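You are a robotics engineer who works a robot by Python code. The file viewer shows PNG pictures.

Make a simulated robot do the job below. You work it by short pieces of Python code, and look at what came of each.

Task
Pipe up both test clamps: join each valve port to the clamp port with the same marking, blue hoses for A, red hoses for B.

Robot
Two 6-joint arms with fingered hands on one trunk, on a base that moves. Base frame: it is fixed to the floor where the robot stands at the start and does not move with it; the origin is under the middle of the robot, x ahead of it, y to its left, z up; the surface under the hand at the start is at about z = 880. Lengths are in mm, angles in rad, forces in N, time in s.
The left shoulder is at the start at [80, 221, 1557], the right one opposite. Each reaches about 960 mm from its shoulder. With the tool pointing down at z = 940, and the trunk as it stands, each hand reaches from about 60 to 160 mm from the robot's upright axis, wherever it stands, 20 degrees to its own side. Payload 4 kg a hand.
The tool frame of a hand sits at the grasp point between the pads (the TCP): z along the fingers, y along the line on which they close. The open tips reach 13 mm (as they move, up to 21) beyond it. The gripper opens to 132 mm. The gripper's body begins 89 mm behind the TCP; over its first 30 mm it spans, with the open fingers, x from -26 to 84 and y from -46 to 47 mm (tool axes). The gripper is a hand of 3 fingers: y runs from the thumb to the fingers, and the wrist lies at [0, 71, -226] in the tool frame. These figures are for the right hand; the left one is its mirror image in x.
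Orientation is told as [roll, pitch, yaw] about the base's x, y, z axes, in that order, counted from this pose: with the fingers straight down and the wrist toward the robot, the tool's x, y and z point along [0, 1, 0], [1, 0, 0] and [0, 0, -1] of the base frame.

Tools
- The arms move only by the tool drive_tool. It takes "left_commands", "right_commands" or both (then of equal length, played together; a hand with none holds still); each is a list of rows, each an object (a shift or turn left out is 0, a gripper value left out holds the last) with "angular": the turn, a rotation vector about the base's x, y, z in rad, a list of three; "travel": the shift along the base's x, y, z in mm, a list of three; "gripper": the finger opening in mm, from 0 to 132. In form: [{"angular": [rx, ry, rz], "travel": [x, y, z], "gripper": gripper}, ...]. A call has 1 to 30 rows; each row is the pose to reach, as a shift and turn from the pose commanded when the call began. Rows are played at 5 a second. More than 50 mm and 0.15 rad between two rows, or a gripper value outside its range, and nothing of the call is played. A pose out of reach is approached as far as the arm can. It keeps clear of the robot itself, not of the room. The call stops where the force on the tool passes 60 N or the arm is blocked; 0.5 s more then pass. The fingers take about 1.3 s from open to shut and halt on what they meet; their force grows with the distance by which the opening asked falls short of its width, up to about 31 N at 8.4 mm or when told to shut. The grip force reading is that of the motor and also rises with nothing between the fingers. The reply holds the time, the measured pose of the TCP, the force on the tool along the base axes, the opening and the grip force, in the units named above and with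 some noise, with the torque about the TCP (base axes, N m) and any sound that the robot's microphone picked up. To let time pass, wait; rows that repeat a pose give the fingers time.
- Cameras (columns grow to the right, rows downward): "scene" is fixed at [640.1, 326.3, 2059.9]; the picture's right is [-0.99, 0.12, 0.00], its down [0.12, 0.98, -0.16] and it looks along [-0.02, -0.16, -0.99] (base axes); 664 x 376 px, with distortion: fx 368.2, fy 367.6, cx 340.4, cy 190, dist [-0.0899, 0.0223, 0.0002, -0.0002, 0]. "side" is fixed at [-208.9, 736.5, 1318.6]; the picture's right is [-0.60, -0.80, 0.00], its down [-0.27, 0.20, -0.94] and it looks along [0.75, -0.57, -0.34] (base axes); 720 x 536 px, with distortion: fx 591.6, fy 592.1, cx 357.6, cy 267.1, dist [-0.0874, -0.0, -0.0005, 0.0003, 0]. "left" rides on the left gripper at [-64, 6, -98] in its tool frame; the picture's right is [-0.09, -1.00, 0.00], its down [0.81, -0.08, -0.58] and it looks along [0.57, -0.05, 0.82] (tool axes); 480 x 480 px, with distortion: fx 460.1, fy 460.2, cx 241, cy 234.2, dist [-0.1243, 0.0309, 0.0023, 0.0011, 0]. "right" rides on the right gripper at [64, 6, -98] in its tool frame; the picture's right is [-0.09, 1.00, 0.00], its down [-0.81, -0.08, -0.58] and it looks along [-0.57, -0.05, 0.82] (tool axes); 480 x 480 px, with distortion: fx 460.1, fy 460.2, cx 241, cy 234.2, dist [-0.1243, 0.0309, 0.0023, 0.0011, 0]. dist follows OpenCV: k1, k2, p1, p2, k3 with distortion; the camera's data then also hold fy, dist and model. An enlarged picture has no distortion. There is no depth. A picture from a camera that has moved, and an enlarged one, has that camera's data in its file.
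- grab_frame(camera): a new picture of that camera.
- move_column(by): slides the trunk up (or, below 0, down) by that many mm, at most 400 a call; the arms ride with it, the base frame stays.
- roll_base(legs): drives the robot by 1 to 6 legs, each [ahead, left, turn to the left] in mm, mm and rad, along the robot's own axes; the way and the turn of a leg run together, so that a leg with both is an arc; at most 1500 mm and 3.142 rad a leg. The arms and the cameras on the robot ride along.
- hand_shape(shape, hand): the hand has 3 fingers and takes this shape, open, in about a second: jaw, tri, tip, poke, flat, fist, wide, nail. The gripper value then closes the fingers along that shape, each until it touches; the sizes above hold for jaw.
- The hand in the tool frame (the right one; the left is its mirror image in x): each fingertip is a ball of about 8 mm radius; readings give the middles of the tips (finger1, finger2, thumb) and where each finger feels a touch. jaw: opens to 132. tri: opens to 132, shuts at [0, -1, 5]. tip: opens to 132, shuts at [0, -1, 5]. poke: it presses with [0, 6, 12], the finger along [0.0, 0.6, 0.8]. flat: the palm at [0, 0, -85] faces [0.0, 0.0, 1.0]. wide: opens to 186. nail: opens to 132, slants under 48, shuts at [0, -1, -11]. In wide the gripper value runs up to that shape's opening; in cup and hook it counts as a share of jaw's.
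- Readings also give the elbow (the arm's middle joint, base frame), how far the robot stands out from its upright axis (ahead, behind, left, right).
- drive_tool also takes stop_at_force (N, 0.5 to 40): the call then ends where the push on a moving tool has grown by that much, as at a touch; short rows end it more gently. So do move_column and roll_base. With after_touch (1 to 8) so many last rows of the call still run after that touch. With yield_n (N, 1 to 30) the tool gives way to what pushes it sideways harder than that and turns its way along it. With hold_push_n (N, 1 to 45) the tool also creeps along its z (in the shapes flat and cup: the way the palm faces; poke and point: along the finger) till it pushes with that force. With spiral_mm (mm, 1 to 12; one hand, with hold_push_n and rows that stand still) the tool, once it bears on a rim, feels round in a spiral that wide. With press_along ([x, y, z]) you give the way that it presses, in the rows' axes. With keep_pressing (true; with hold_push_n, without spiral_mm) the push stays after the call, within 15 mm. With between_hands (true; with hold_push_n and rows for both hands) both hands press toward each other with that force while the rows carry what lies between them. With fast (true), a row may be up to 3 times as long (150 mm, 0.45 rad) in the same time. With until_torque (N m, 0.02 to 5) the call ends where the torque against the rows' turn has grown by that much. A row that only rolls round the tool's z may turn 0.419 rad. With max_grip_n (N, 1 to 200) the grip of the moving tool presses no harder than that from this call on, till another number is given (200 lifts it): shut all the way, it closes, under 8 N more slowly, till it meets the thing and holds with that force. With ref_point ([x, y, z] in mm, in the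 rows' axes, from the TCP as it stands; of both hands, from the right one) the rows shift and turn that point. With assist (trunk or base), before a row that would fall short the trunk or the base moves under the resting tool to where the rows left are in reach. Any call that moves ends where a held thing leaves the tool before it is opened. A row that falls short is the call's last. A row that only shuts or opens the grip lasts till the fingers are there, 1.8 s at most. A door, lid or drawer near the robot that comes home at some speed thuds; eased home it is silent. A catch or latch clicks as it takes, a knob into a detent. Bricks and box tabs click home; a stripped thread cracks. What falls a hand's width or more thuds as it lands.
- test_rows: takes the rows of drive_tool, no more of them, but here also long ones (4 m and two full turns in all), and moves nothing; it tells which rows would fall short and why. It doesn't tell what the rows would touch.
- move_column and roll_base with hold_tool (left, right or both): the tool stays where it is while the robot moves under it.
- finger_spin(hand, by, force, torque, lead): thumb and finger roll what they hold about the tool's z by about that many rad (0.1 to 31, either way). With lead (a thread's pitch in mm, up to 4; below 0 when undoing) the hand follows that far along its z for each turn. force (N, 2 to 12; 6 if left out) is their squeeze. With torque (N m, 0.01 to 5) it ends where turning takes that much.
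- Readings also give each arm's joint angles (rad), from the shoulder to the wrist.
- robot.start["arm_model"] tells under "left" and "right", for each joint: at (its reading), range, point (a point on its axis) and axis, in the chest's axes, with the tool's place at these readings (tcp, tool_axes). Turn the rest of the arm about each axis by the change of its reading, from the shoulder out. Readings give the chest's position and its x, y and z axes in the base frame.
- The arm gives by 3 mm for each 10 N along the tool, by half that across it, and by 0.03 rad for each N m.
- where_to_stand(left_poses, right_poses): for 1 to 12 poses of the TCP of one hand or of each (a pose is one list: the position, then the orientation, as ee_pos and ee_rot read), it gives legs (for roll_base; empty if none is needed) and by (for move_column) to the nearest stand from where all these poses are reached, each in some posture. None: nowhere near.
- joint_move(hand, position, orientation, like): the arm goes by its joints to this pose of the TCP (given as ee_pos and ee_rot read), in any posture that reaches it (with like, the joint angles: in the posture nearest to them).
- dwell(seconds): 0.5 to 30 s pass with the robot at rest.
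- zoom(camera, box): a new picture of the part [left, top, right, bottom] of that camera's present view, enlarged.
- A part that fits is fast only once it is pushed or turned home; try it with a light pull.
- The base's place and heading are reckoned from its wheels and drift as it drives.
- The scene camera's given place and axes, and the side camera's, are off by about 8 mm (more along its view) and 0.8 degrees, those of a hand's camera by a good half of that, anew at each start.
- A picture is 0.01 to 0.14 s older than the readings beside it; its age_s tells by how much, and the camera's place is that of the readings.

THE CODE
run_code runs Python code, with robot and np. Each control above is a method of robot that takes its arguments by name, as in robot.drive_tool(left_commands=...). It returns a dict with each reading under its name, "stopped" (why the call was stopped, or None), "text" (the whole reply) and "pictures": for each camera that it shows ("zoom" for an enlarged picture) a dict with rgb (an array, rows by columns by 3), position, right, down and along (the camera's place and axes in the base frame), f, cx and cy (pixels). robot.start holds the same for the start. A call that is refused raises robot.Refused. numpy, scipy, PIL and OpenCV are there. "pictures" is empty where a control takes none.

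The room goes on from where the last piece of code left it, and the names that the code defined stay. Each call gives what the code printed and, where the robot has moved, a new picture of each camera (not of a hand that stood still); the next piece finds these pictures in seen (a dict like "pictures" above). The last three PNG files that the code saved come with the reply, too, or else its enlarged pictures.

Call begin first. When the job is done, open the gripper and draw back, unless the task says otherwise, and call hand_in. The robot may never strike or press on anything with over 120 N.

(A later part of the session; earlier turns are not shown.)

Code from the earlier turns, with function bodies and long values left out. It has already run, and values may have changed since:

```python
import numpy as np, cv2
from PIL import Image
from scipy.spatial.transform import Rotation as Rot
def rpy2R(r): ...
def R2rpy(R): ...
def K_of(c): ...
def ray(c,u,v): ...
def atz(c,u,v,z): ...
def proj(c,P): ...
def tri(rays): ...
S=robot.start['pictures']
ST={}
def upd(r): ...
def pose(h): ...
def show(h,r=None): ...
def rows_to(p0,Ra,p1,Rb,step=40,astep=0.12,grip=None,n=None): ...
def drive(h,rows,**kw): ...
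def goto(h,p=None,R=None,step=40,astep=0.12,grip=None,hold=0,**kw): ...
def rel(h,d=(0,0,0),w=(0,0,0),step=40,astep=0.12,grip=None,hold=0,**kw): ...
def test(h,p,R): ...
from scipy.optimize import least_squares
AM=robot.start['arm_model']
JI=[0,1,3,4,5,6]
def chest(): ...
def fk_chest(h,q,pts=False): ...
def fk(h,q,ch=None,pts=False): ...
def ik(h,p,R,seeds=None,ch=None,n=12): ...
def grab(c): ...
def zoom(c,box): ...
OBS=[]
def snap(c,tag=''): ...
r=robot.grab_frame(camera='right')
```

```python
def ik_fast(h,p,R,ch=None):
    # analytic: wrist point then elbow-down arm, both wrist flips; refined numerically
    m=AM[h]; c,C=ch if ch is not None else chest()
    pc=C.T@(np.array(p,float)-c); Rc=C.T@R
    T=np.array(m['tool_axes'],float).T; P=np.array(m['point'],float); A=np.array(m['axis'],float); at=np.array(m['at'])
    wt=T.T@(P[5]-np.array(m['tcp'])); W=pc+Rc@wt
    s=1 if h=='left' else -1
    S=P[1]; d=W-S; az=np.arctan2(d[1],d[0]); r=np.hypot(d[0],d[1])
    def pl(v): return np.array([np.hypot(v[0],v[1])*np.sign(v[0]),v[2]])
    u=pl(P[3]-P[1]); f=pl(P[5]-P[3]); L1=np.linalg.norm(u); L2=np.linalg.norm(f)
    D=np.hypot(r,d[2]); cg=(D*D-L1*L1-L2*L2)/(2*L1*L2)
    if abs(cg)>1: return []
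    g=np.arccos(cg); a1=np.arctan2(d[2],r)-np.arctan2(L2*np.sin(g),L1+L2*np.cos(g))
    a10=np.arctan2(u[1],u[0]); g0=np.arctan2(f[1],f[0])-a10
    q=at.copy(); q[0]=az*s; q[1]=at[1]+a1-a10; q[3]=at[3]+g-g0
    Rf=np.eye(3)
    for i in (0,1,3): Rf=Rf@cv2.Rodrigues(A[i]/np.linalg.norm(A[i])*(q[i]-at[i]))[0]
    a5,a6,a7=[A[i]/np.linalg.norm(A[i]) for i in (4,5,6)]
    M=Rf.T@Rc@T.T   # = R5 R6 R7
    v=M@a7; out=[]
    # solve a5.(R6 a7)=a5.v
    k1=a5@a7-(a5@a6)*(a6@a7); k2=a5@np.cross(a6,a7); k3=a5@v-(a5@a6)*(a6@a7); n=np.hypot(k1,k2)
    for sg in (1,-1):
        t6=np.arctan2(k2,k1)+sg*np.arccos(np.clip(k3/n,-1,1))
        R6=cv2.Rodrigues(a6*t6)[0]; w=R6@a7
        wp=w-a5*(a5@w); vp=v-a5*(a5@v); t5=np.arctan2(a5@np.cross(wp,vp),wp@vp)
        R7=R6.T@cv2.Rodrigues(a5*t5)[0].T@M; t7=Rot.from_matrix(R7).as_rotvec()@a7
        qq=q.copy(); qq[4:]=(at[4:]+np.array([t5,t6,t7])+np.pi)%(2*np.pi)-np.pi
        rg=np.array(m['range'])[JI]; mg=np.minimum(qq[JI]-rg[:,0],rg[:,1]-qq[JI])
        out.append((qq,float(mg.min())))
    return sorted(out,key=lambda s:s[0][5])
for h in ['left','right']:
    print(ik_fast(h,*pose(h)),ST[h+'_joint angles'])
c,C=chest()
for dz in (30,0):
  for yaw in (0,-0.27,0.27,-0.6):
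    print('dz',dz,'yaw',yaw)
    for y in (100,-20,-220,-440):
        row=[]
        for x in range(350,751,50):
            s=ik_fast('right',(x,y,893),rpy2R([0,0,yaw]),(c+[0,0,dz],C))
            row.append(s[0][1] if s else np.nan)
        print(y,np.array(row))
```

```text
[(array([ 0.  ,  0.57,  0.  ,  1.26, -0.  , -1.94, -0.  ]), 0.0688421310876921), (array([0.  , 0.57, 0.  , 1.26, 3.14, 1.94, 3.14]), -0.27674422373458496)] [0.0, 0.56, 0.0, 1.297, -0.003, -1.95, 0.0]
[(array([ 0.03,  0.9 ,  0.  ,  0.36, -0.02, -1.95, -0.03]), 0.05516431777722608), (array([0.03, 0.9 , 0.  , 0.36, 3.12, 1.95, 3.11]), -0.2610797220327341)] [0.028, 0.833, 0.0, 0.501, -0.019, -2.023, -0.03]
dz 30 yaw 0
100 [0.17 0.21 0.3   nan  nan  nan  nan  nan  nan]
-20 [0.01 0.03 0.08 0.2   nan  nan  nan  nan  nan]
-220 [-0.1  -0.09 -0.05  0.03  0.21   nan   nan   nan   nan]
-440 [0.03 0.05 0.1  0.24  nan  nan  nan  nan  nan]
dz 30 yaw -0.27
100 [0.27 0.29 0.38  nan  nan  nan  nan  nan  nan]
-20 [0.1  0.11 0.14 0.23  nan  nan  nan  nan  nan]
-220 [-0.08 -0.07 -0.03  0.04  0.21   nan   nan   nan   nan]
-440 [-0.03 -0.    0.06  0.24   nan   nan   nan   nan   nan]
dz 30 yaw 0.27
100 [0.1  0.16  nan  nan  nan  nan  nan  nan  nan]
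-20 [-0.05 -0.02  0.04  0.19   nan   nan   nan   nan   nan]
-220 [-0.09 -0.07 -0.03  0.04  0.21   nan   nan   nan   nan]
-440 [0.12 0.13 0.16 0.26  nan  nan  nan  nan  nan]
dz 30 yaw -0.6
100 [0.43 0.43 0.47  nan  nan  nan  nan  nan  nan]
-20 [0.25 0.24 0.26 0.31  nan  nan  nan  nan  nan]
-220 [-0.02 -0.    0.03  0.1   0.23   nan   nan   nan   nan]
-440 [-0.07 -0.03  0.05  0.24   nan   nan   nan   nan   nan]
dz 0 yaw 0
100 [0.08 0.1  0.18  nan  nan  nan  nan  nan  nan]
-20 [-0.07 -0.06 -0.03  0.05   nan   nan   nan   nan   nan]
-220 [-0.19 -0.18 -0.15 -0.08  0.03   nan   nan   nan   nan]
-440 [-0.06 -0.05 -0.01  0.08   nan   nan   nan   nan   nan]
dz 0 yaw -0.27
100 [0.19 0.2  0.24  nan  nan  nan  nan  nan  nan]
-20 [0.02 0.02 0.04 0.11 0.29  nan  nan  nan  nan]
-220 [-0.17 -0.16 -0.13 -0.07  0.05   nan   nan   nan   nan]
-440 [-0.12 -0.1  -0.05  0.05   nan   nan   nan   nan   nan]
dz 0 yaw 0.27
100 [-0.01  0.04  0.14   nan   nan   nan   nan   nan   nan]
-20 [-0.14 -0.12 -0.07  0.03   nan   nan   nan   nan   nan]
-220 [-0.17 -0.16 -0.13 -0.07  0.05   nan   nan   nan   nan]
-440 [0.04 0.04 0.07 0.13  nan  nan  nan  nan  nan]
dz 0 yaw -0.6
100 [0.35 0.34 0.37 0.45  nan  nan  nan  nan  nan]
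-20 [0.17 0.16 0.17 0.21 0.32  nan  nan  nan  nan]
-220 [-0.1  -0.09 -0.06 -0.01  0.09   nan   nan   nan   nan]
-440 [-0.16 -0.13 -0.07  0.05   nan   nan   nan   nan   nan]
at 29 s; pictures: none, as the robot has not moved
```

```python
def Rlevel(h,yaw=0,pitch=0):
    z=np.array([np.cos(yaw)*np.cos(pitch),np.sin(yaw)*np.cos(pitch),-np.sin(pitch)])
    up=np.array([np.cos(yaw)*np.sin(pitch),np.sin(yaw)*np.sin(pitch),np.cos(pitch)])
    x=up if h=='right' else -up
    return np.stack([x,np.cross(z,x),z],1)
def path_margin(h,p0,Ra,p1,Rb,ch=None,n=8,verbose=False):
    w=Rot.from_matrix(Rb@Ra.T).as_rotvec(); out=[]
    for t in np.linspace(0,1,n+1):
        s=ik_fast(h,np.array(p0)*(1-t)+np.array(p1)*t,Rot.from_rotvec(w*t).as_matrix()@Ra,ch)
        out.append(s[0][1] if s else np.nan)
        if verbose: print(s[0] if s else None)
    return np.array(out)
print(path_margin('right',*pose('right'),(740,-238,1070),rpy2R([0,-0.75,0])))
print(path_margin('right',(740,-238,1070),rpy2R([0,-0.75,0]),(700,-200,1130),Rlevel('right',0,0.35),verbose=True))
print(path_margin('left',*pose('left'),(700,200,1130),Rlevel('left',0,0.35),verbose=True))
c,C=chest()
for dz in (0,-100,-200,-300):
  for yaw in (-0.5,0,0.5):
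    print('dz',dz,'yaw',yaw,[np.round(ik_fast('right',(670,y,952),Rlevel('right',yaw),(c+[0,0,dz],C))[0][0],2) if ik_fast('right',(670,y,952),Rlevel('right',yaw),(c+[0,0,dz],C)) else None for y in (-100,-160)])
```

```text
[ 0.06 -0.02 -0.02  0.    0.04  0.08  0.14  0.2   0.28]
(array([ 0.03,  0.51,  0.  ,  1.27,  0.  , -1.73, -0.03]), 0.27628118287357895)
(array([ 0.06,  0.46,  0.  ,  1.35,  0.16, -1.71,  0.08]), 0.2949677644695523)
(array([ 0.09,  0.42,  0.  ,  1.41,  0.32, -1.67,  0.19]), 0.3381433657710118)
(array([ 0.12,  0.36,  0.  ,  1.47,  0.47, -1.6 ,  0.3 ]), 0.4057353936917316)
(array([ 0.14,  0.31,  0.  ,  1.53,  0.61, -1.51,  0.4 ]), 0.49667745920974915)
(array([ 0.15,  0.25,  0.  ,  1.57,  0.74, -1.4 ,  0.48]), 0.6093556629591155)
(array([ 0.15,  0.19,  0.  ,  1.61,  0.86, -1.27,  0.56]), 0.7420242404456725)
(array([ 0.14,  0.13,  0.  ,  1.64,  0.98, -1.11,  0.62]), 0.8930365124135964)
(array([ 0.12,  0.08,  0.  ,  1.66,  1.1 , -0.95,  0.66]), 0.9031288674495765)
[0.28 0.29 0.34 0.41 0.5  0.61 0.74 0.89 0.9 ]
(array([ 0.  ,  0.57,  0.  ,  1.26, -0.  , -1.94, -0.  ]), 0.0688421310876921)
(array([ 0.04,  0.52,  0.  ,  1.35,  0.17, -1.9 ,  0.13]), 0.10632889879189578)
(array([ 0.08,  0.46,  0.  ,  1.42,  0.33, -1.84,  0.25]), 0.17176577499256207)
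(array([ 0.11,  0.4 ,  0.  ,  1.49,  0.48, -1.74,  0.36]), 0.2643063784809354)
(array([ 0.14,  0.33,  0.  ,  1.55,  0.62, -1.63,  0.45]), 0.3819470389997417)
(array([ 0.16,  0.27,  0.  ,  1.59,  0.75, -1.48,  0.53]), 0.5222379374544532)
(array([ 0.16,  0.2 ,  0.  ,  1.63,  0.86, -1.32,  0.59]), 0.6827890264400505)
(array([ 0.15,  0.14,  0.  ,  1.65,  0.98, -1.15,  0.63]), 0.8614202107592326)
(array([ 0.12,  0.08,  0.  ,  1.66,  1.1 , -0.95,  0.65]), 0.9041262243844841)
[0.07 0.11 0.17 0.26 0.38 0.52 0.68 0.86 0.9 ]
dz 0 yaw -0.5 [None, array([-0.29,  0.3 ,  0.  ,  0.54, -3.  , -0.74, -1.67])]
dz 0 yaw 0 [array([-0.14,  0.27,  0.  ,  0.59,  2.38, -0.88, -1.03]), array([ 0.02,  0.25,  0.  ,  0.61,  2.21, -0.96, -0.91])]
dz 0 yaw 0.5 [None, None]
dz -100 yaw -0.5 [array([-0.44,  0.11,  0.  ,  1.16, -2.45, -0.38, -2.22]), array([-0.29,  0.05,  0.  ,  1.24, -2.82, -0.3 , -1.88])]
dz -100 yaw 0 [array([-0.14,  0.03,  0.  ,  1.26,  1.99, -0.62, -0.5 ]), array([ 0.02,  0.02,  0.  ,  1.27,  1.88, -0.77, -0.41])]
dz -100 yaw 0.5 [array([ 0.11,  0.22,  0.  ,  1.02,  1.66, -1.32, -0.34]), array([ 0.25,  0.25,  0.  ,  0.97,  1.61, -1.45, -0.35])]
dz -200 yaw -0.5 [array([-0.44,  0.04,  0.  ,  1.55, -1.5 , -0.24,  3.07]), array([-0.29, -0.02,  0.  ,  1.61, -1.32, -0.1 ,  2.89])]
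dz -200 yaw 0 [array([-0.14, -0.03,  0.  ,  1.63,  1.53, -0.56,  0.05]), array([ 0.02, -0.04,  0.  ,  1.64,  1.54, -0.72,  0.04])]
dz -200 yaw 0.5 [array([ 0.11,  0.13,  0.  ,  1.44,  1.57, -1.31, -0.  ]), array([ 0.25,  0.16,  0.  ,  1.4 ,  1.57, -1.45, -0.01])]
dz -300 yaw -0.5 [array([-0.44,  0.05,  0.  ,  1.82, -0.68, -0.39,  2.21]), array([-0.29, -0.  ,  0.  ,  1.89, -0.3 , -0.33,  1.85])]
dz -300 yaw 0 [array([-0.14, -0.02,  0.  ,  1.9 ,  1.11, -0.63,  0.55]), array([ 0.02, -0.03,  0.  ,  1.91,  1.23, -0.78,  0.46])]
dz -300 yaw 0.5 [array([ 0.11,  0.14,  0.  ,  1.72,  1.5 , -1.32,  0.3 ]), array([ 0.25,  0.17,  0.  ,  1.68,  1.54, -1.45,  0.28])]
at 29 s; pictures: none, as the robot has not moved
```

```python
def notes(r=None):
    t=(r or ST)['text'].split('\n')
    skip=('clock','left_','right_','trunk travel','robot x','stands out','chest','left joints allow','right joints allow')
    for l in t:
        if not l.startswith(skip) and l.strip(): print('  >',l)
def drive(h,rows,**kw):
    r=upd(robot.drive_tool(**{h+'_commands':rows},**kw)); notes(r); return r
upd(robot.move_column(by=28)); notes()
rel('right',grip=50)
goto('right',(745,-238,1100),rpy2R([0,-0.75,0])); show('right')
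if ST['right_ee_pos'][2]>1080:
    goto('right',(700,-200,1150),Rlevel('right',0,0.35),grip=132); show('right')
goto('left',(700,200,1150),Rlevel('left',0,0.35)); show('left')
```

```text
> right hand out of reach, approached as far as the arm can: row 1 (row 1: joint 5 at its end (1 is at the shoulder); short by 15.0 mm and 0.087 rad)
right pos [ 645.7 -238.2 1014.9] rot [-0.003, -0.019, 0.0] F [-0.5, 0.6, 0.3] T [0.01, 0.01, 0.01] gap 50.2 gf 0.1 stopped None
left pos [ 700.5  201.6 1151.9] rot [-1.222, -0.002, 1.572] F [0.2, 0.1, -0.4] T [0.01, -0.01, -0.01] gap 132.0 gf 0.1 stopped None
at 36 s; pictures: scene, right, left, side
```

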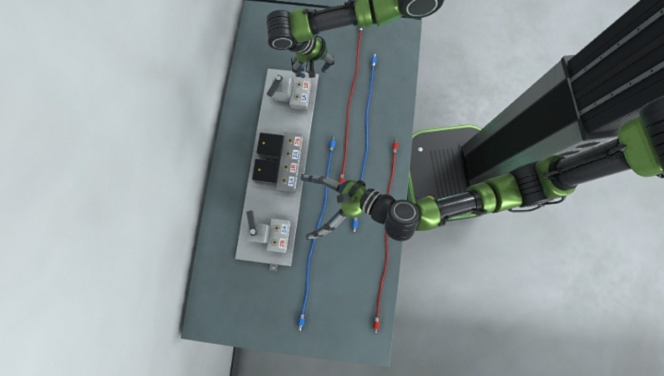

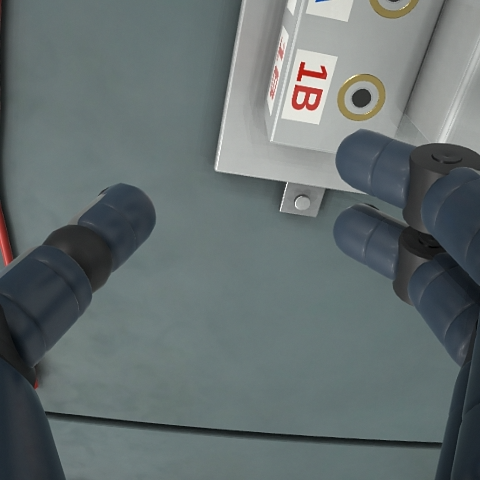

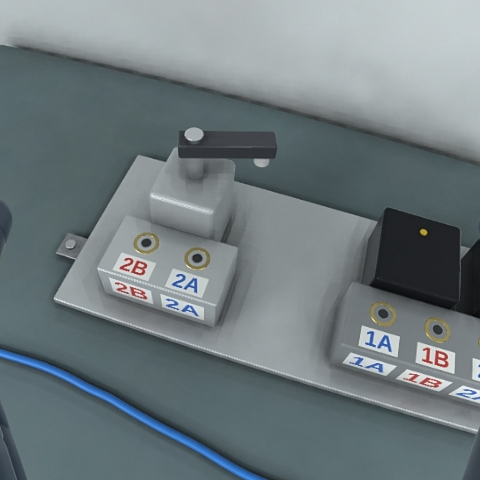

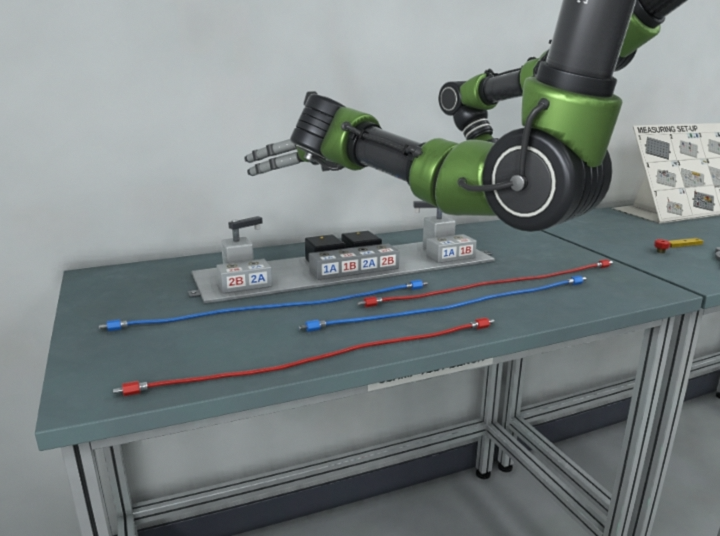

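```python
def jrows(h,qs,grip=None):
    # rows that follow joint waypoints (model deltas from present reading)
    q0=np.array(ST[h+'_joint angles']); p0,Ra=fk(h,q0); rows=[]; info=[]
    prev=q0
    for q1 in qs:
        q1=np.array(q1,float)
        for n in range(1,31):
            P=[fk(h,prev+(q1-prev)*t) for t in np.linspace(0,1,n+1)]
            if all(np.linalg.norm(P[i+1][0]-P[i][0])<45 and Rot.from_matrix(P[i+1][1]@P[i][1].T).magnitude()<0.135 for i in range(n)): break
        for p,R in P[1:]:
            row={'travel':(p-p0).tolist(),'angular':Rot.from_matrix(R@Ra.T).as_rotvec().tolist()}
            if grip is not None: row['gripper']=grip
            rows.append(row); info.append((p,R))
        prev=q1
    return rows,info
print(ST['right_joint angles'])
rows,info=jrows('right',[[0.03,0.70,0,0.75,0,-1.95,-0.03],[0.03,0.51,0,1.27,0,-1.73,-0.03]])
for p,R in info: print(p,R2rpy(R),p+R@[0,33,5],p+R@[0,-33,5])
print(robot.test_rows(right_commands=rows)['text'])
```

```text
[0.026, 0.827, 0.0, 0.522, -0.021, -2.025, -0.028]
[ 650.17 -236.9  1011.78] [ 0.01 -0.11 -0.  ] [ 683.52 -236.96 1010.46] [ 617.93 -236.78 1003.15]
[ 659.09 -235.74 1007.8 ] [ 0.01 -0.2  -0.01] [ 692.43 -235.88 1009.43] [ 627.73 -235.46  996.37]
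[ 679.34 -236.34 1018.67] [ 0.01 -0.31 -0.01] [ 712.3  -236.48 1023.95] [ 649.43 -236.11 1003.87]
[ 697.73 -236.89 1033.03] [ 0.01 -0.42 -0.  ] [ 729.91 -237.01 1041.9 ] [ 669.62 -236.71 1015.04]
[ 713.93 -237.38 1050.79] [ 0.01 -0.53 -0.  ] [ 744.95 -237.46 1063.13] [ 687.97 -237.26 1029.82]
[ 727.66 -237.79 1071.8 ] [ 0.   -0.64 -0.  ] [ 757.13 -237.82 1087.47] [ 704.15 -237.74 1048.11]
[ 738.62 -238.12 1095.9 ] [-0.   -0.75  0.  ] [ 766.2  -238.09 1114.7 ] [ 717.86 -238.16 1069.76]
every row is in reach
right fingertips at the last pose, as now bent (base frame): [[769.0, -226.0, 1115.0], [769.0, -250.0, 1115.0], [719.0, -238.0, 1070.0]]
at 36 s; pictures: scene, side
```

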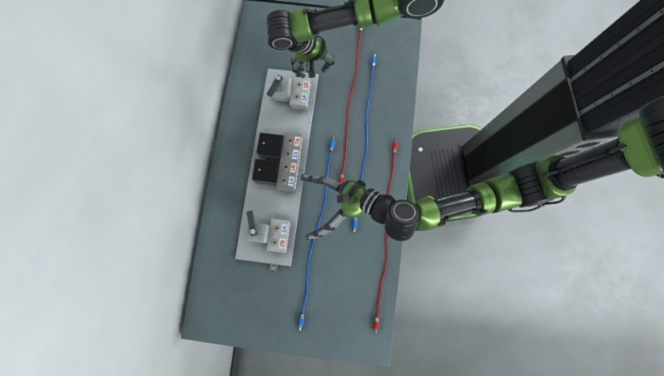

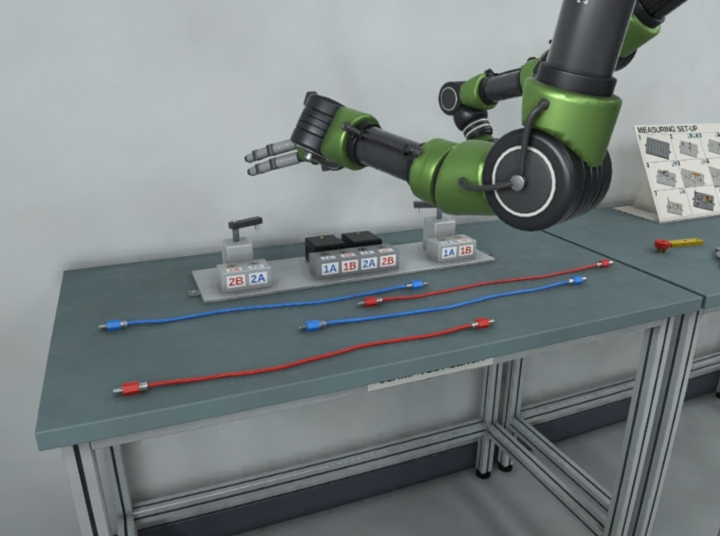

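```python
drive('right',rows); show('right')
if ST['right_ee_pos'][2]>1070:
    goto('right',(640,-150,1150),Rlevel('right',0,0.35),grip=132); show('right')
print(ST['right_joint angles'])
```

```text
right pos [ 740.7 -240.7 1093.5] rot [0.001, -0.749, 0.003] F [0.2, 0.1, -1.0] T [0.03, 0.0, -0.02] gap 50.4 gf 0.1 stopped None
right pos [ 640.9 -146.2 1152.7] rot [1.218, 0.002, -1.572] F [0.2, -0.2, 0.9] T [-0.03, 0.0, 0.04] gap 132.1 gf 0.1 stopped None
[-0.012, -0.093, 0.0, 1.847, 1.018, -0.84, 0.756]
at 42 s; pictures: scene, right, side
```

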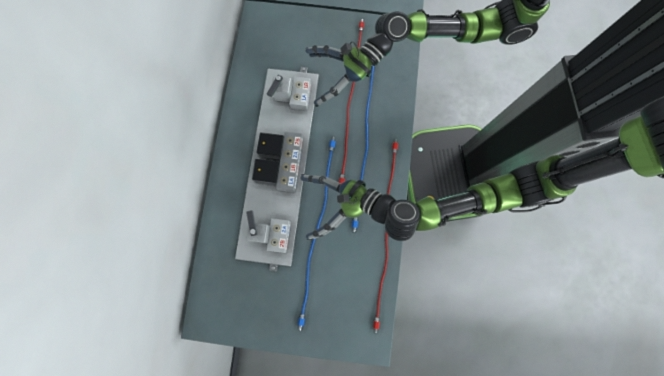

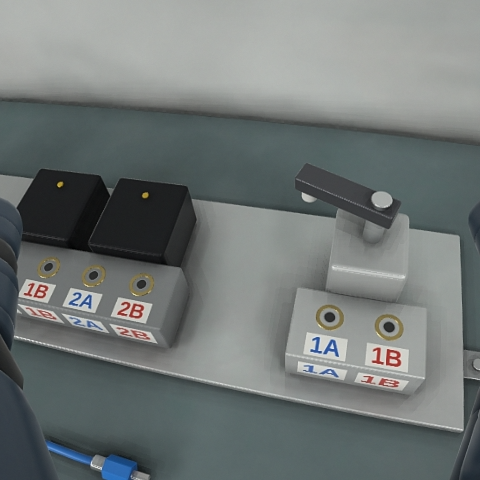

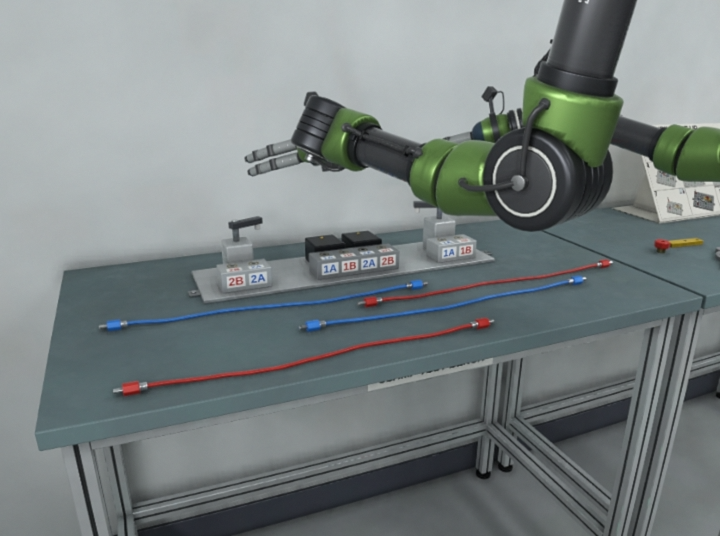

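```python
def rings(im,minr=4):
    rgb=im['rgb'].astype(np.float32)
    g=cv2.GaussianBlur(rgb,(0,0),0.7)
    s=(np.minimum(g[...,0],g[...,1])-g[...,2])/(g.sum(2)/3+20)
    ok=(g[...,0]>g[...,1]*0.95)
    m=((s>0.14)&ok).astype(np.uint8)
    m=cv2.morphologyEx(m,cv2.MORPH_CLOSE,np.ones((3,3),np.uint8))
    n,lab,st,cen=cv2.connectedComponentsWithStats(m)
    out=[]; H,W=m.shape
    for i in range(1,n):
        x,y,w,h,a=st[i]
        if max(w,h)<2*minr+6 or x<2 or y<2 or x+w>W-2 or y+h>H-2: continue
        ys,xs=np.nonzero(lab==i)
        hull=cv2.convexHull(np.stack([xs,ys],1).astype(np.int32))
        ha=cv2.contourArea(hull)
        if ha<30 or a/ha>0.8 or a/ha<0.25 or len(hull)<6: continue
        cs,_=cv2.findContours((lab==i).astype(np.uint8),cv2.RETR_CCOMP,cv2.CHAIN_APPROX_NONE)
        if len(cs)<2: continue
        cs=sorted(cs,key=lambda c:-cv2.contourArea(c))
        if len(cs[1])<6: continue
        e=cv2.fitEllipse(cs[0]); e2=cv2.fitEllipse(cs[1])
        out.append(dict(uv=(np.array(e[0])+np.array(e2[0]))/2,ax=e[1],ax2=e2[1]))
    return out
VIEWS=[]
def view(h):
    upd(robot.dwell(seconds=0.5))
    im=grab(h); VIEWS.append(dict(cam=h,im=im,pose=pose(h),q=ST[h+'_joint angles'],rings=rings(im)))
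    return VIEWS[-1]
def rollz(R,a): return R@Rot.from_rotvec([0,0,a]).as_matrix()
def safe_goto(h,p,R,minm=0.03,**kw):
    m=path_margin(h,*pose(h),p,R)
    if np.isnan(m).any() or m[1:].min()<minm:
        print('SKIP',h,p,m); return None
    return goto(h,p,R,**kw)
plan_r=[((640,-150,1150),0,0.35,0),((640,-200,1080),-0.27,0.3,0),((660,-170,1060),-0.6,0.35,0.2),((680,-60,1090),0.3,0.4,-0.2),((700,0,1070),0.1,0.5,0.3),((620,-90,1050),-0.1,0.0,0),((660,-220,1100),0.3,0.6,-0.3),((600,-220,1150),0,0.35,0)]
for p,yw,pt,rl in plan_r:
    if safe_goto('right',p,rollz(Rlevel('right',yw,pt),rl)) is None: continue
    v=view('right'); print(p,v['pose'][0],len(v['rings']))
plan_l=[((700,200,1150),0,0.35,0),((760,250,1080),-0.27,0.3,0),((760,200,1070),0.3,0.35,-0.2),((720,120,1090),-0.5,0.4,0.2),((720,60,1070),-0.1,0.5,-0.3),((700,160,1050),-0.1,0.0,0),((780,260,1110),-0.5,0.6,0.3),((700,250,1150),-0.2,0.35,0)]
for p,yw,pt,rl in plan_l:
    if safe_goto('left',p,rollz(Rlevel('left',yw,pt),rl)) is None: continue
    v=view('left'); print(p,v['pose'][0],len(v['rings']))
def mosaic(ims,cols,name,scale=1):
    ims=list(ims)
    while len(ims)%cols: ims.append(np.zeros_like(ims[0]))
    M=np.vstack([np.hstack(ims[i:i+cols]) for i in range(0,len(ims),cols)])
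    if scale!=1: M=cv2.resize(M,None,fx=scale,fy=scale,interpolation=cv2.INTER_AREA)
    Image.fromarray(M).save(name)
ims=[]
for v in VIEWS:
    a=v['im']['rgb'].copy()
    for r_ in v['rings']: cv2.circle(a,tuple(int(round(x)) for x in r_['uv']),2,(0,255,0),-1)
    ims.append(a)
mosaic(ims,4,'views.png',0.7)
```

```text
(640, -150, 1150) [ 639.2 -150.7 1150.2] 5
(640, -200, 1080) [ 640.6 -201.  1077.6] 2
SKIP right (660, -170, 1060) [ 0.96  0.98  1.    1.02  1.05  1.08 -0.02  0.11  0.25]
(680, -60, 1090) [ 681.4  -57.9 1092.4] 5
(700, 0, 1070) [ 698.3   -1.8 1069. ] 4
(620, -90, 1050) [ 620.   -90.  1052.1] 4
(660, -220, 1100) [ 659.3 -220.6 1100. ] 3
(600, -220, 1150) [ 600.2 -219.8 1148.7] 3
(700, 200, 1150) [ 699.2  199.7 1149.2] 4
(760, 250, 1080) [ 761.9  250.7 1078.4] 2
(760, 200, 1070) [ 758.6  198.7 1071.7] 3
(720, 120, 1090) [ 720.8  119.5 1090. ] 4
(720, 60, 1070) [ 719.6   60.7 1070.2] 4
(700, 160, 1050) [ 701.3  158.7 1049.4] 4
(780, 260, 1110) [ 779.2  261.  1109.8] 2
(700, 250, 1150) [ 700.5  251.  1149.9] 4
at 77 s; pictures: scene, right, left, side, views.png
```

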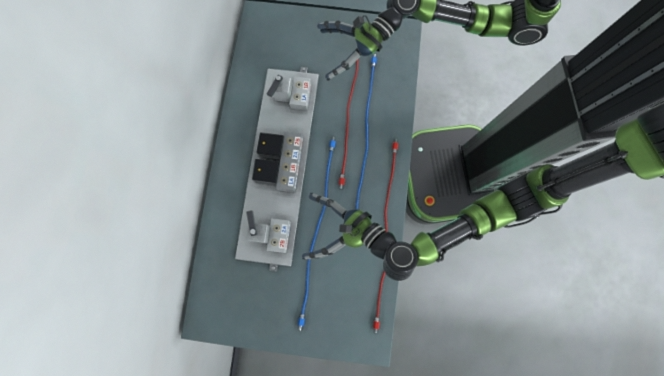

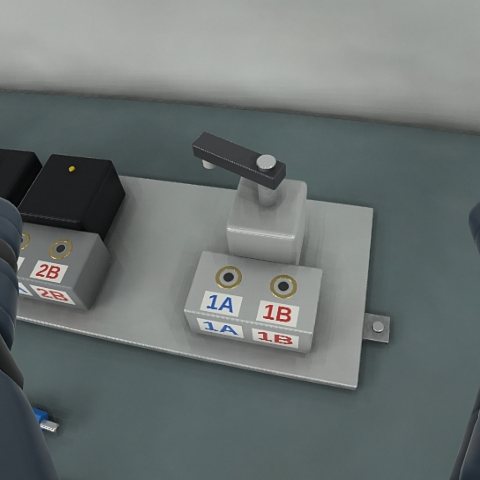

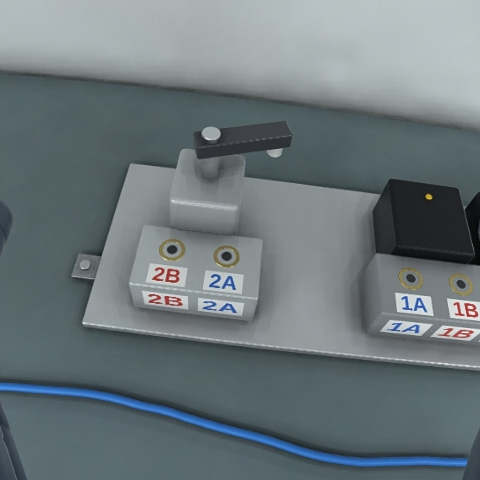

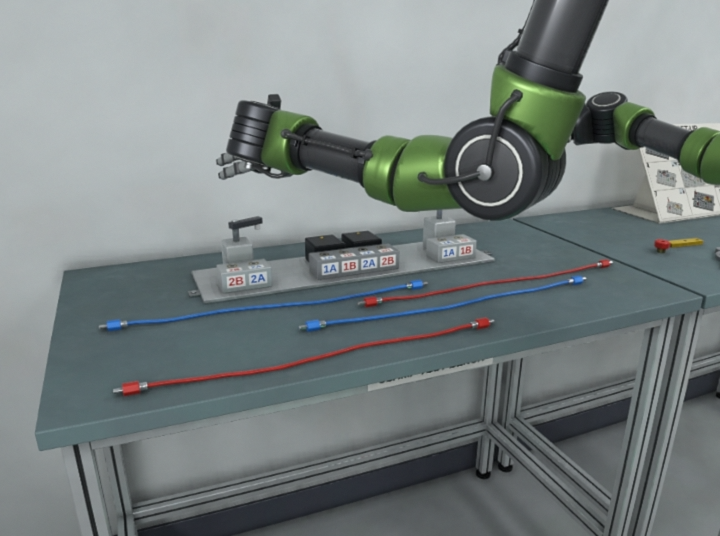

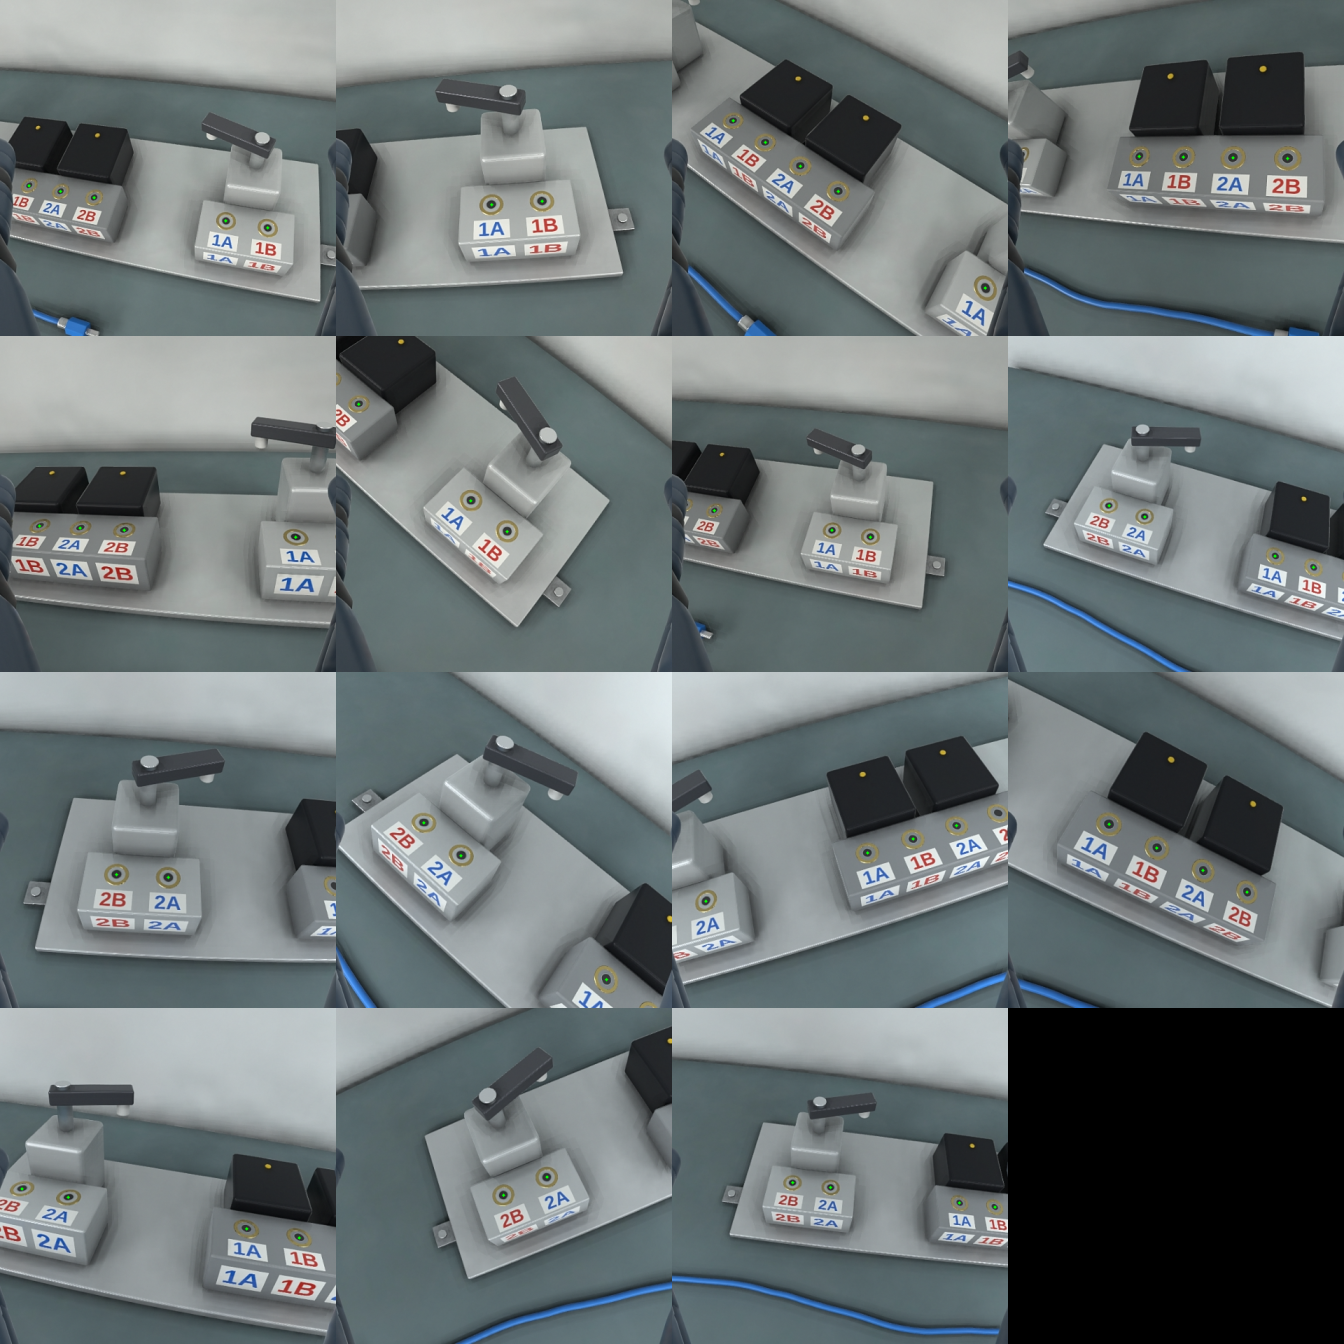

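```python
for h in ['left','right']:
    im=S[h]; VIEWS.append(dict(cam=h,im=im,pose=(np.array(robot.start[h+'_ee_pos']),rpy2R(robot.start[h+'_ee_rot'])),rings=rings(im)))
pts=[]
for v in VIEWS:
    for r_ in v['rings']: pts.append(atz(v['im'],*r_['uv'],930))
pts=np.array(pts)
names=['c2B','c2A','v1A','v1B','v2A','v2B','c1A','c1B']
o=np.argsort(-pts[:,1]); cl=[[o[0]]]
for i in o[1:]:
    if abs(pts[i,1]-np.mean(pts[cl[-1],1]))>18: cl.append([i])
    else: cl[-1].append(i)
P0=np.array([pts[c_].mean(0) for c_ in cl]); print(P0,[len(c_) for c_ in cl])
for v in VIEWS:
    for r_ in v['rings']: r_['id']=int(np.argmin(np.linalg.norm(P0-atz(v['im'],*r_['uv'],930),axis=1)))
def corr(im,x):
    B=np.stack([im['right'],im['down'],im['along']],1)
    U,_,Vt=np.linalg.svd(B);B=U@Vt
    B2=B@cv2.Rodrigues(np.array(x[3:6],float))[0]
    d=dict(im); d['position']=np.array(im['position'])+B@x[:3]; d['right'],d['down'],d['along']=B2.T
    return d
def ba_res(x):
    P=x[:24].reshape(8,3); X={'left':x[24:30],'right':x[30:36]}; res=[]
    for v in VIEWS:
        if not v['rings']: continue
        c_=corr(v['im'],X[v['cam']])
        res.append((proj(c_,P[[r_['id'] for r_ in v['rings']]])-np.array([r_['uv'] for r_ in v['rings']])).ravel())
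    res.append(x[24:36]/np.array([4,4,4,.008,.008,.008]*2)*0.7)
    return np.concatenate(res)
o=least_squares(ba_res,np.r_[P0.ravel(),np.zeros(12)])
PB=o.x[:24].reshape(8,3); HE={'left':o.x[24:30],'right':o.x[30:36]}
print(PB); print({k:(v[:3],v[3:]*57.3) for k,v in HE.items()}); print('rms',np.sqrt(np.mean(o.fun[:-12]**2)))
i=0
for v in VIEWS:
    n=len(v['rings']); print(v['cam'],o.fun[i:i+2*n].reshape(-1,2).mean(0),o.fun[i:i+2*n].reshape(-1,2).std(0)); i+=2*n
print(np.linalg.norm(np.diff(PB,axis=0),axis=1))
```

```text
[[ 832.72  265.18  930.  ]
 [ 821.23  222.3   930.  ]
 [ 783.45   75.82  930.  ]
 [ 772.27   33.61  930.  ]
 [ 760.94   -7.51  930.  ]
 [ 750.11  -49.14  930.  ]
 [ 710.88 -194.06  930.  ]
 [ 699.13 -237.33  930.  ]] [7, 8, 8, 9, 6, 7, 6, 5]
[[ 832.6   268.99  928.01]
 [ 821.66  226.12  927.2 ]
 [ 781.94   78.56  928.16]
 [ 770.64   35.77  927.92]
 [ 759.41   -6.84  927.96]
 [ 748.33  -49.51  927.42]
 [ 708.92 -197.16  928.04]
 [ 698.49 -239.86  926.49]]
{'left': (array([-0.67, -1.57,  0.75]), array([-0.73, -0.56,  0.13])), 'right': (array([-2.92, -0.5 , -6.53]), array([-0.49,  0.78, -0.46]))}
rms 0.9109054104555668
right [0.61 0.47] [0.33 0.23]
right [ 0.4  -0.26] [0.53 0.03]
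right [-0.92  1.27] [0.42 0.27]
right [ 1.34 -0.01] [0.24 0.16]
right [-1.03 -1.56] [0.18 0.16]
right [-0.27  0.13] [0.31 0.28]
right [ 0.38 -0.55] [0.08 0.02]
left [ 1.05 -1.27] [0.18 0.35]
left [-0.69 -1.  ] [0.07 0.01]
left [1.2  0.77] [0.32 0.1 ]
left [-0.87  0.68] [0.48 0.15]
left [-0.56 -1.16] [0.14 0.22]
left [0.44 0.02] [0.26 0.22]
left [0.57 2.22] [0.05 0.08]
left [-0.92  0.55] [0.07 0.2 ]
left [-0.01 -0.04] [0.18 0.3 ]
right [-0.43 -0.26] [0. 0.]
[ 44.25 152.82  44.26  44.07  44.09 152.83  43.98]
at 77 s; pictures: none, as the robot has not moved
```

```python
TH=np.arctan2(-(PB[0,0]-PB[7,0]),PB[0,1]-PB[7,1]); O=PB.mean(0); print(TH,O)
U=np.array([np.cos(TH),np.sin(TH),0]); Wv=np.array([-np.sin(TH),np.cos(TH),0]); Z=np.array([0,0,1.])
def T2B(u,w,z): return np.array([O[0],O[1],0])+u*U+w*Wv+z*Z
def B2T(p): 
    p=np.array(p,float); d=p-np.array([O[0],O[1],0]); return np.stack([d@U,d@Wv,d@Z],-1)
print(B2T(PB))
def cam(h): return corr(grab(h),HE[h])
def zoom_at(c,P,half,im=None):
    if im is None: im=grab(c)
    cc=corr(im,HE[c]) if c in HE else im
    u,v=proj(cc,P)[0]; H,W=im['rgb'].shape[:2]
    hy=half*H/W
    u=np.clip(u,half,W-half); v=np.clip(v,hy,H-hy)
    z=zoom(c,[u-half,v-hy,u+half,v+hy])
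    if c in HE:
        # apply the same rigid correction as for the camera itself
        B=np.stack([im['right'],im['down'],im['along']],1); B2=np.stack([cc['right'],cc['down'],cc['along']],1)
        D=B2@np.linalg.inv(B); z=dict(z)
        for k in ('right','down','along'): z[k]=D@np.array(z[k])
        z['position']=np.array(z['position'])+cc['position']-np.array(im['position'])
    return z
safe_goto('right',(560,-20,1010),Rlevel('right',TH,0.55)); show('right')
z1=zoom_at('right',(603,-20,889),70); print({k:v for k,v in z1.items() if k!='rgb'}); print(grab('right')['along'])
Image.fromarray(z1['rgb']).save('z1.png')
safe_goto('right',(560,-20,960),Rlevel('right',TH,0.3)); show('right')
z2=zoom_at('right',(603,-20,889),80); Image.fromarray(z2['rgb']).save('z2.png')
```

```text
-0.25768958797108854 [765.25  14.51 927.65]
[[   0.28  263.24  928.01]
 [   0.62  219.    927.2 ]
 [  -0.18   66.19  928.16]
 [  -0.21   21.93  927.92]
 [  -0.21  -22.13  927.96]
 [  -0.05  -66.21  927.42]
 [  -0.52 -219.04  928.04]
 [   0.28 -262.98  926.49]]
right pos [ 562.2  -17.4 1011.5] rot [1.018, 0.003, -1.826] F [-0.2, 0.0, -0.2] T [-0.03, 0.0, -0.01] gap 132.1 gf 0.2 stopped None
{'position': array([ 513.92,   -8.19, 1124.03]), 'right': array([-0.3 , -0.95, -0.07]), 'down': array([-0.87,  0.3 , -0.38]), 'along': array([ 0.38, -0.05, -0.92]), 'f': 1567.6, 'cx': 233.3, 'cy': 185.7, 'age_s': 0.091}
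[ 0.4  -0.04 -0.92]
SKIP right (560, -20, 960) [0.88 0.8  0.65 0.41 0.   0.23 0.64 0.54 0.38]
right pos [ 562.2  -17.4 1011.5] rot [1.018, 0.003, -1.826] F [-0.2, 0.0, -0.2] T [-0.03, 0.0, -0.01] gap 132.1 gf 0.2 stopped None
at 79 s; pictures: scene, right, side, z1.png, z2.png
```

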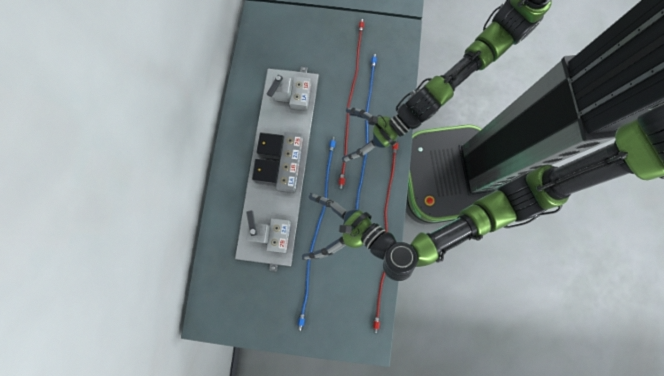

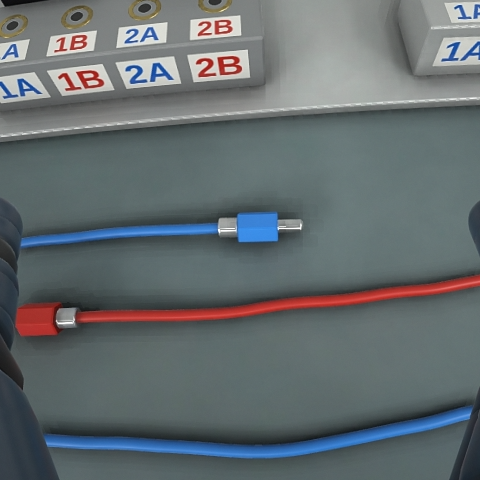

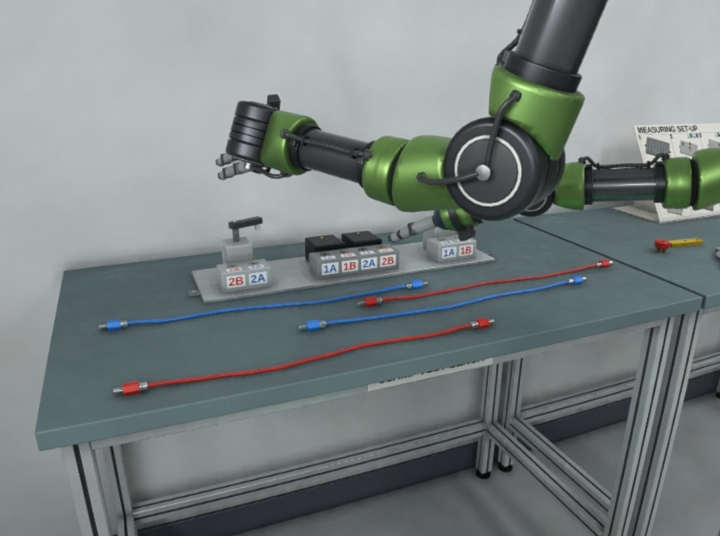

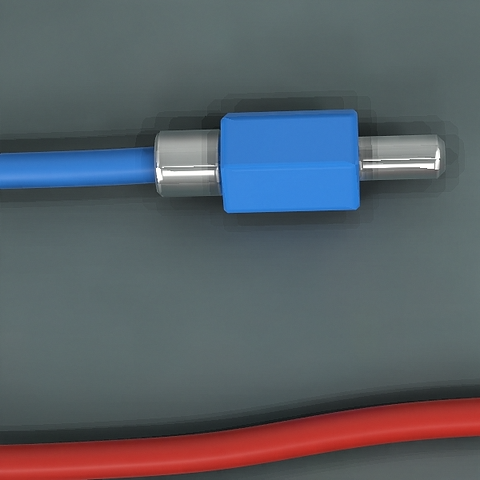

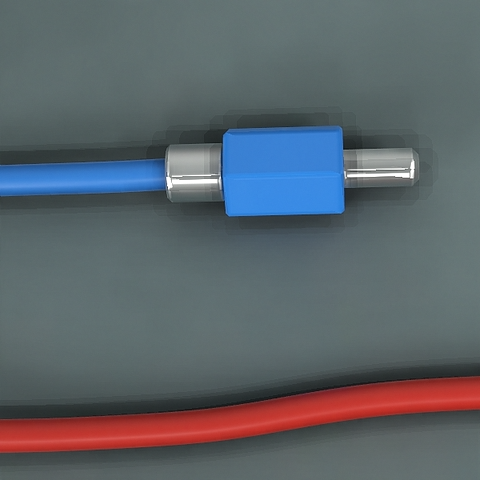

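```python
def box_edges(u0,u1,w0,w1,z0,z1):
    c_=[T2B(u,w,z) for u in (u0,u1) for w in (w0,w1) for z in (z0,z1)]
    return [(c_[i],c_[j]) for i in range(8) for j in range(i+1,8) if bin(i^j).count('1')==1]
def draw(im,edges,scale=2,col=(255,0,255)):
    a=cv2.resize(im['rgb'],None,fx=scale,fy=scale,interpolation=cv2.INTER_CUBIC)
    for p,q in edges:
        L=np.linspace(p,q,12)
        if (((L-im['position'])@im['along'])<20).any(): continue
        uv=(proj(im,L)+0.5)*scale-0.5
        if np.abs(uv).max()>3000: continue
        cv2.polylines(a,[np.round(uv*16).astype(np.int32)],False,col,1,cv2.LINE_AA,4)
    return a
def CV(i): return corr(VIEWS[i]['im'],HE[VIEWS[i]['cam']])
def m2(i,x,y): return ((x-336*(i%4))/0.7,(y-336*(i//4))/0.7)
# features picked in the mosaic
print('pin1',[B2T(tri([ray(CV(1),*m2(1,509,91)),ray(CV(5),*m2(5,548,435)),ray(CV(0),*m2(0,262,137))])[0])])
print('dot',[B2T(tri([ray(CV(2),*m2(2,865,118)),ray(CV(3),*m2(3,1263,69)),ray(CV(4),*m2(4,123,474))])[0])])
print('tab',[B2T(tri([ray(CV(1),*m2(1,623,217)),ray(CV(5),*m2(5,558,592))])[0])])
E=box_edges(-32,16,-285,-197,888,927.7)+box_edges(16,60,-263,-219,888,958)+box_edges(-32,16,-88,88,888,927.7)+box_edges(16,76,-76,-4,888,938)+box_edges(16,76,4,76,888,938)
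mosaic([draw(CV(i),E) for i in (1,5,3,4)],2,'ov.png',0.8)
```

```text
pin1 [array([  55.99, -240.76, 1006.05])]
dot [array([ 86.  , -42.64, 934.13])]
tab [array([  -2.23, -343.74,  887.62])]
at 79 s; pictures: ov.png
```

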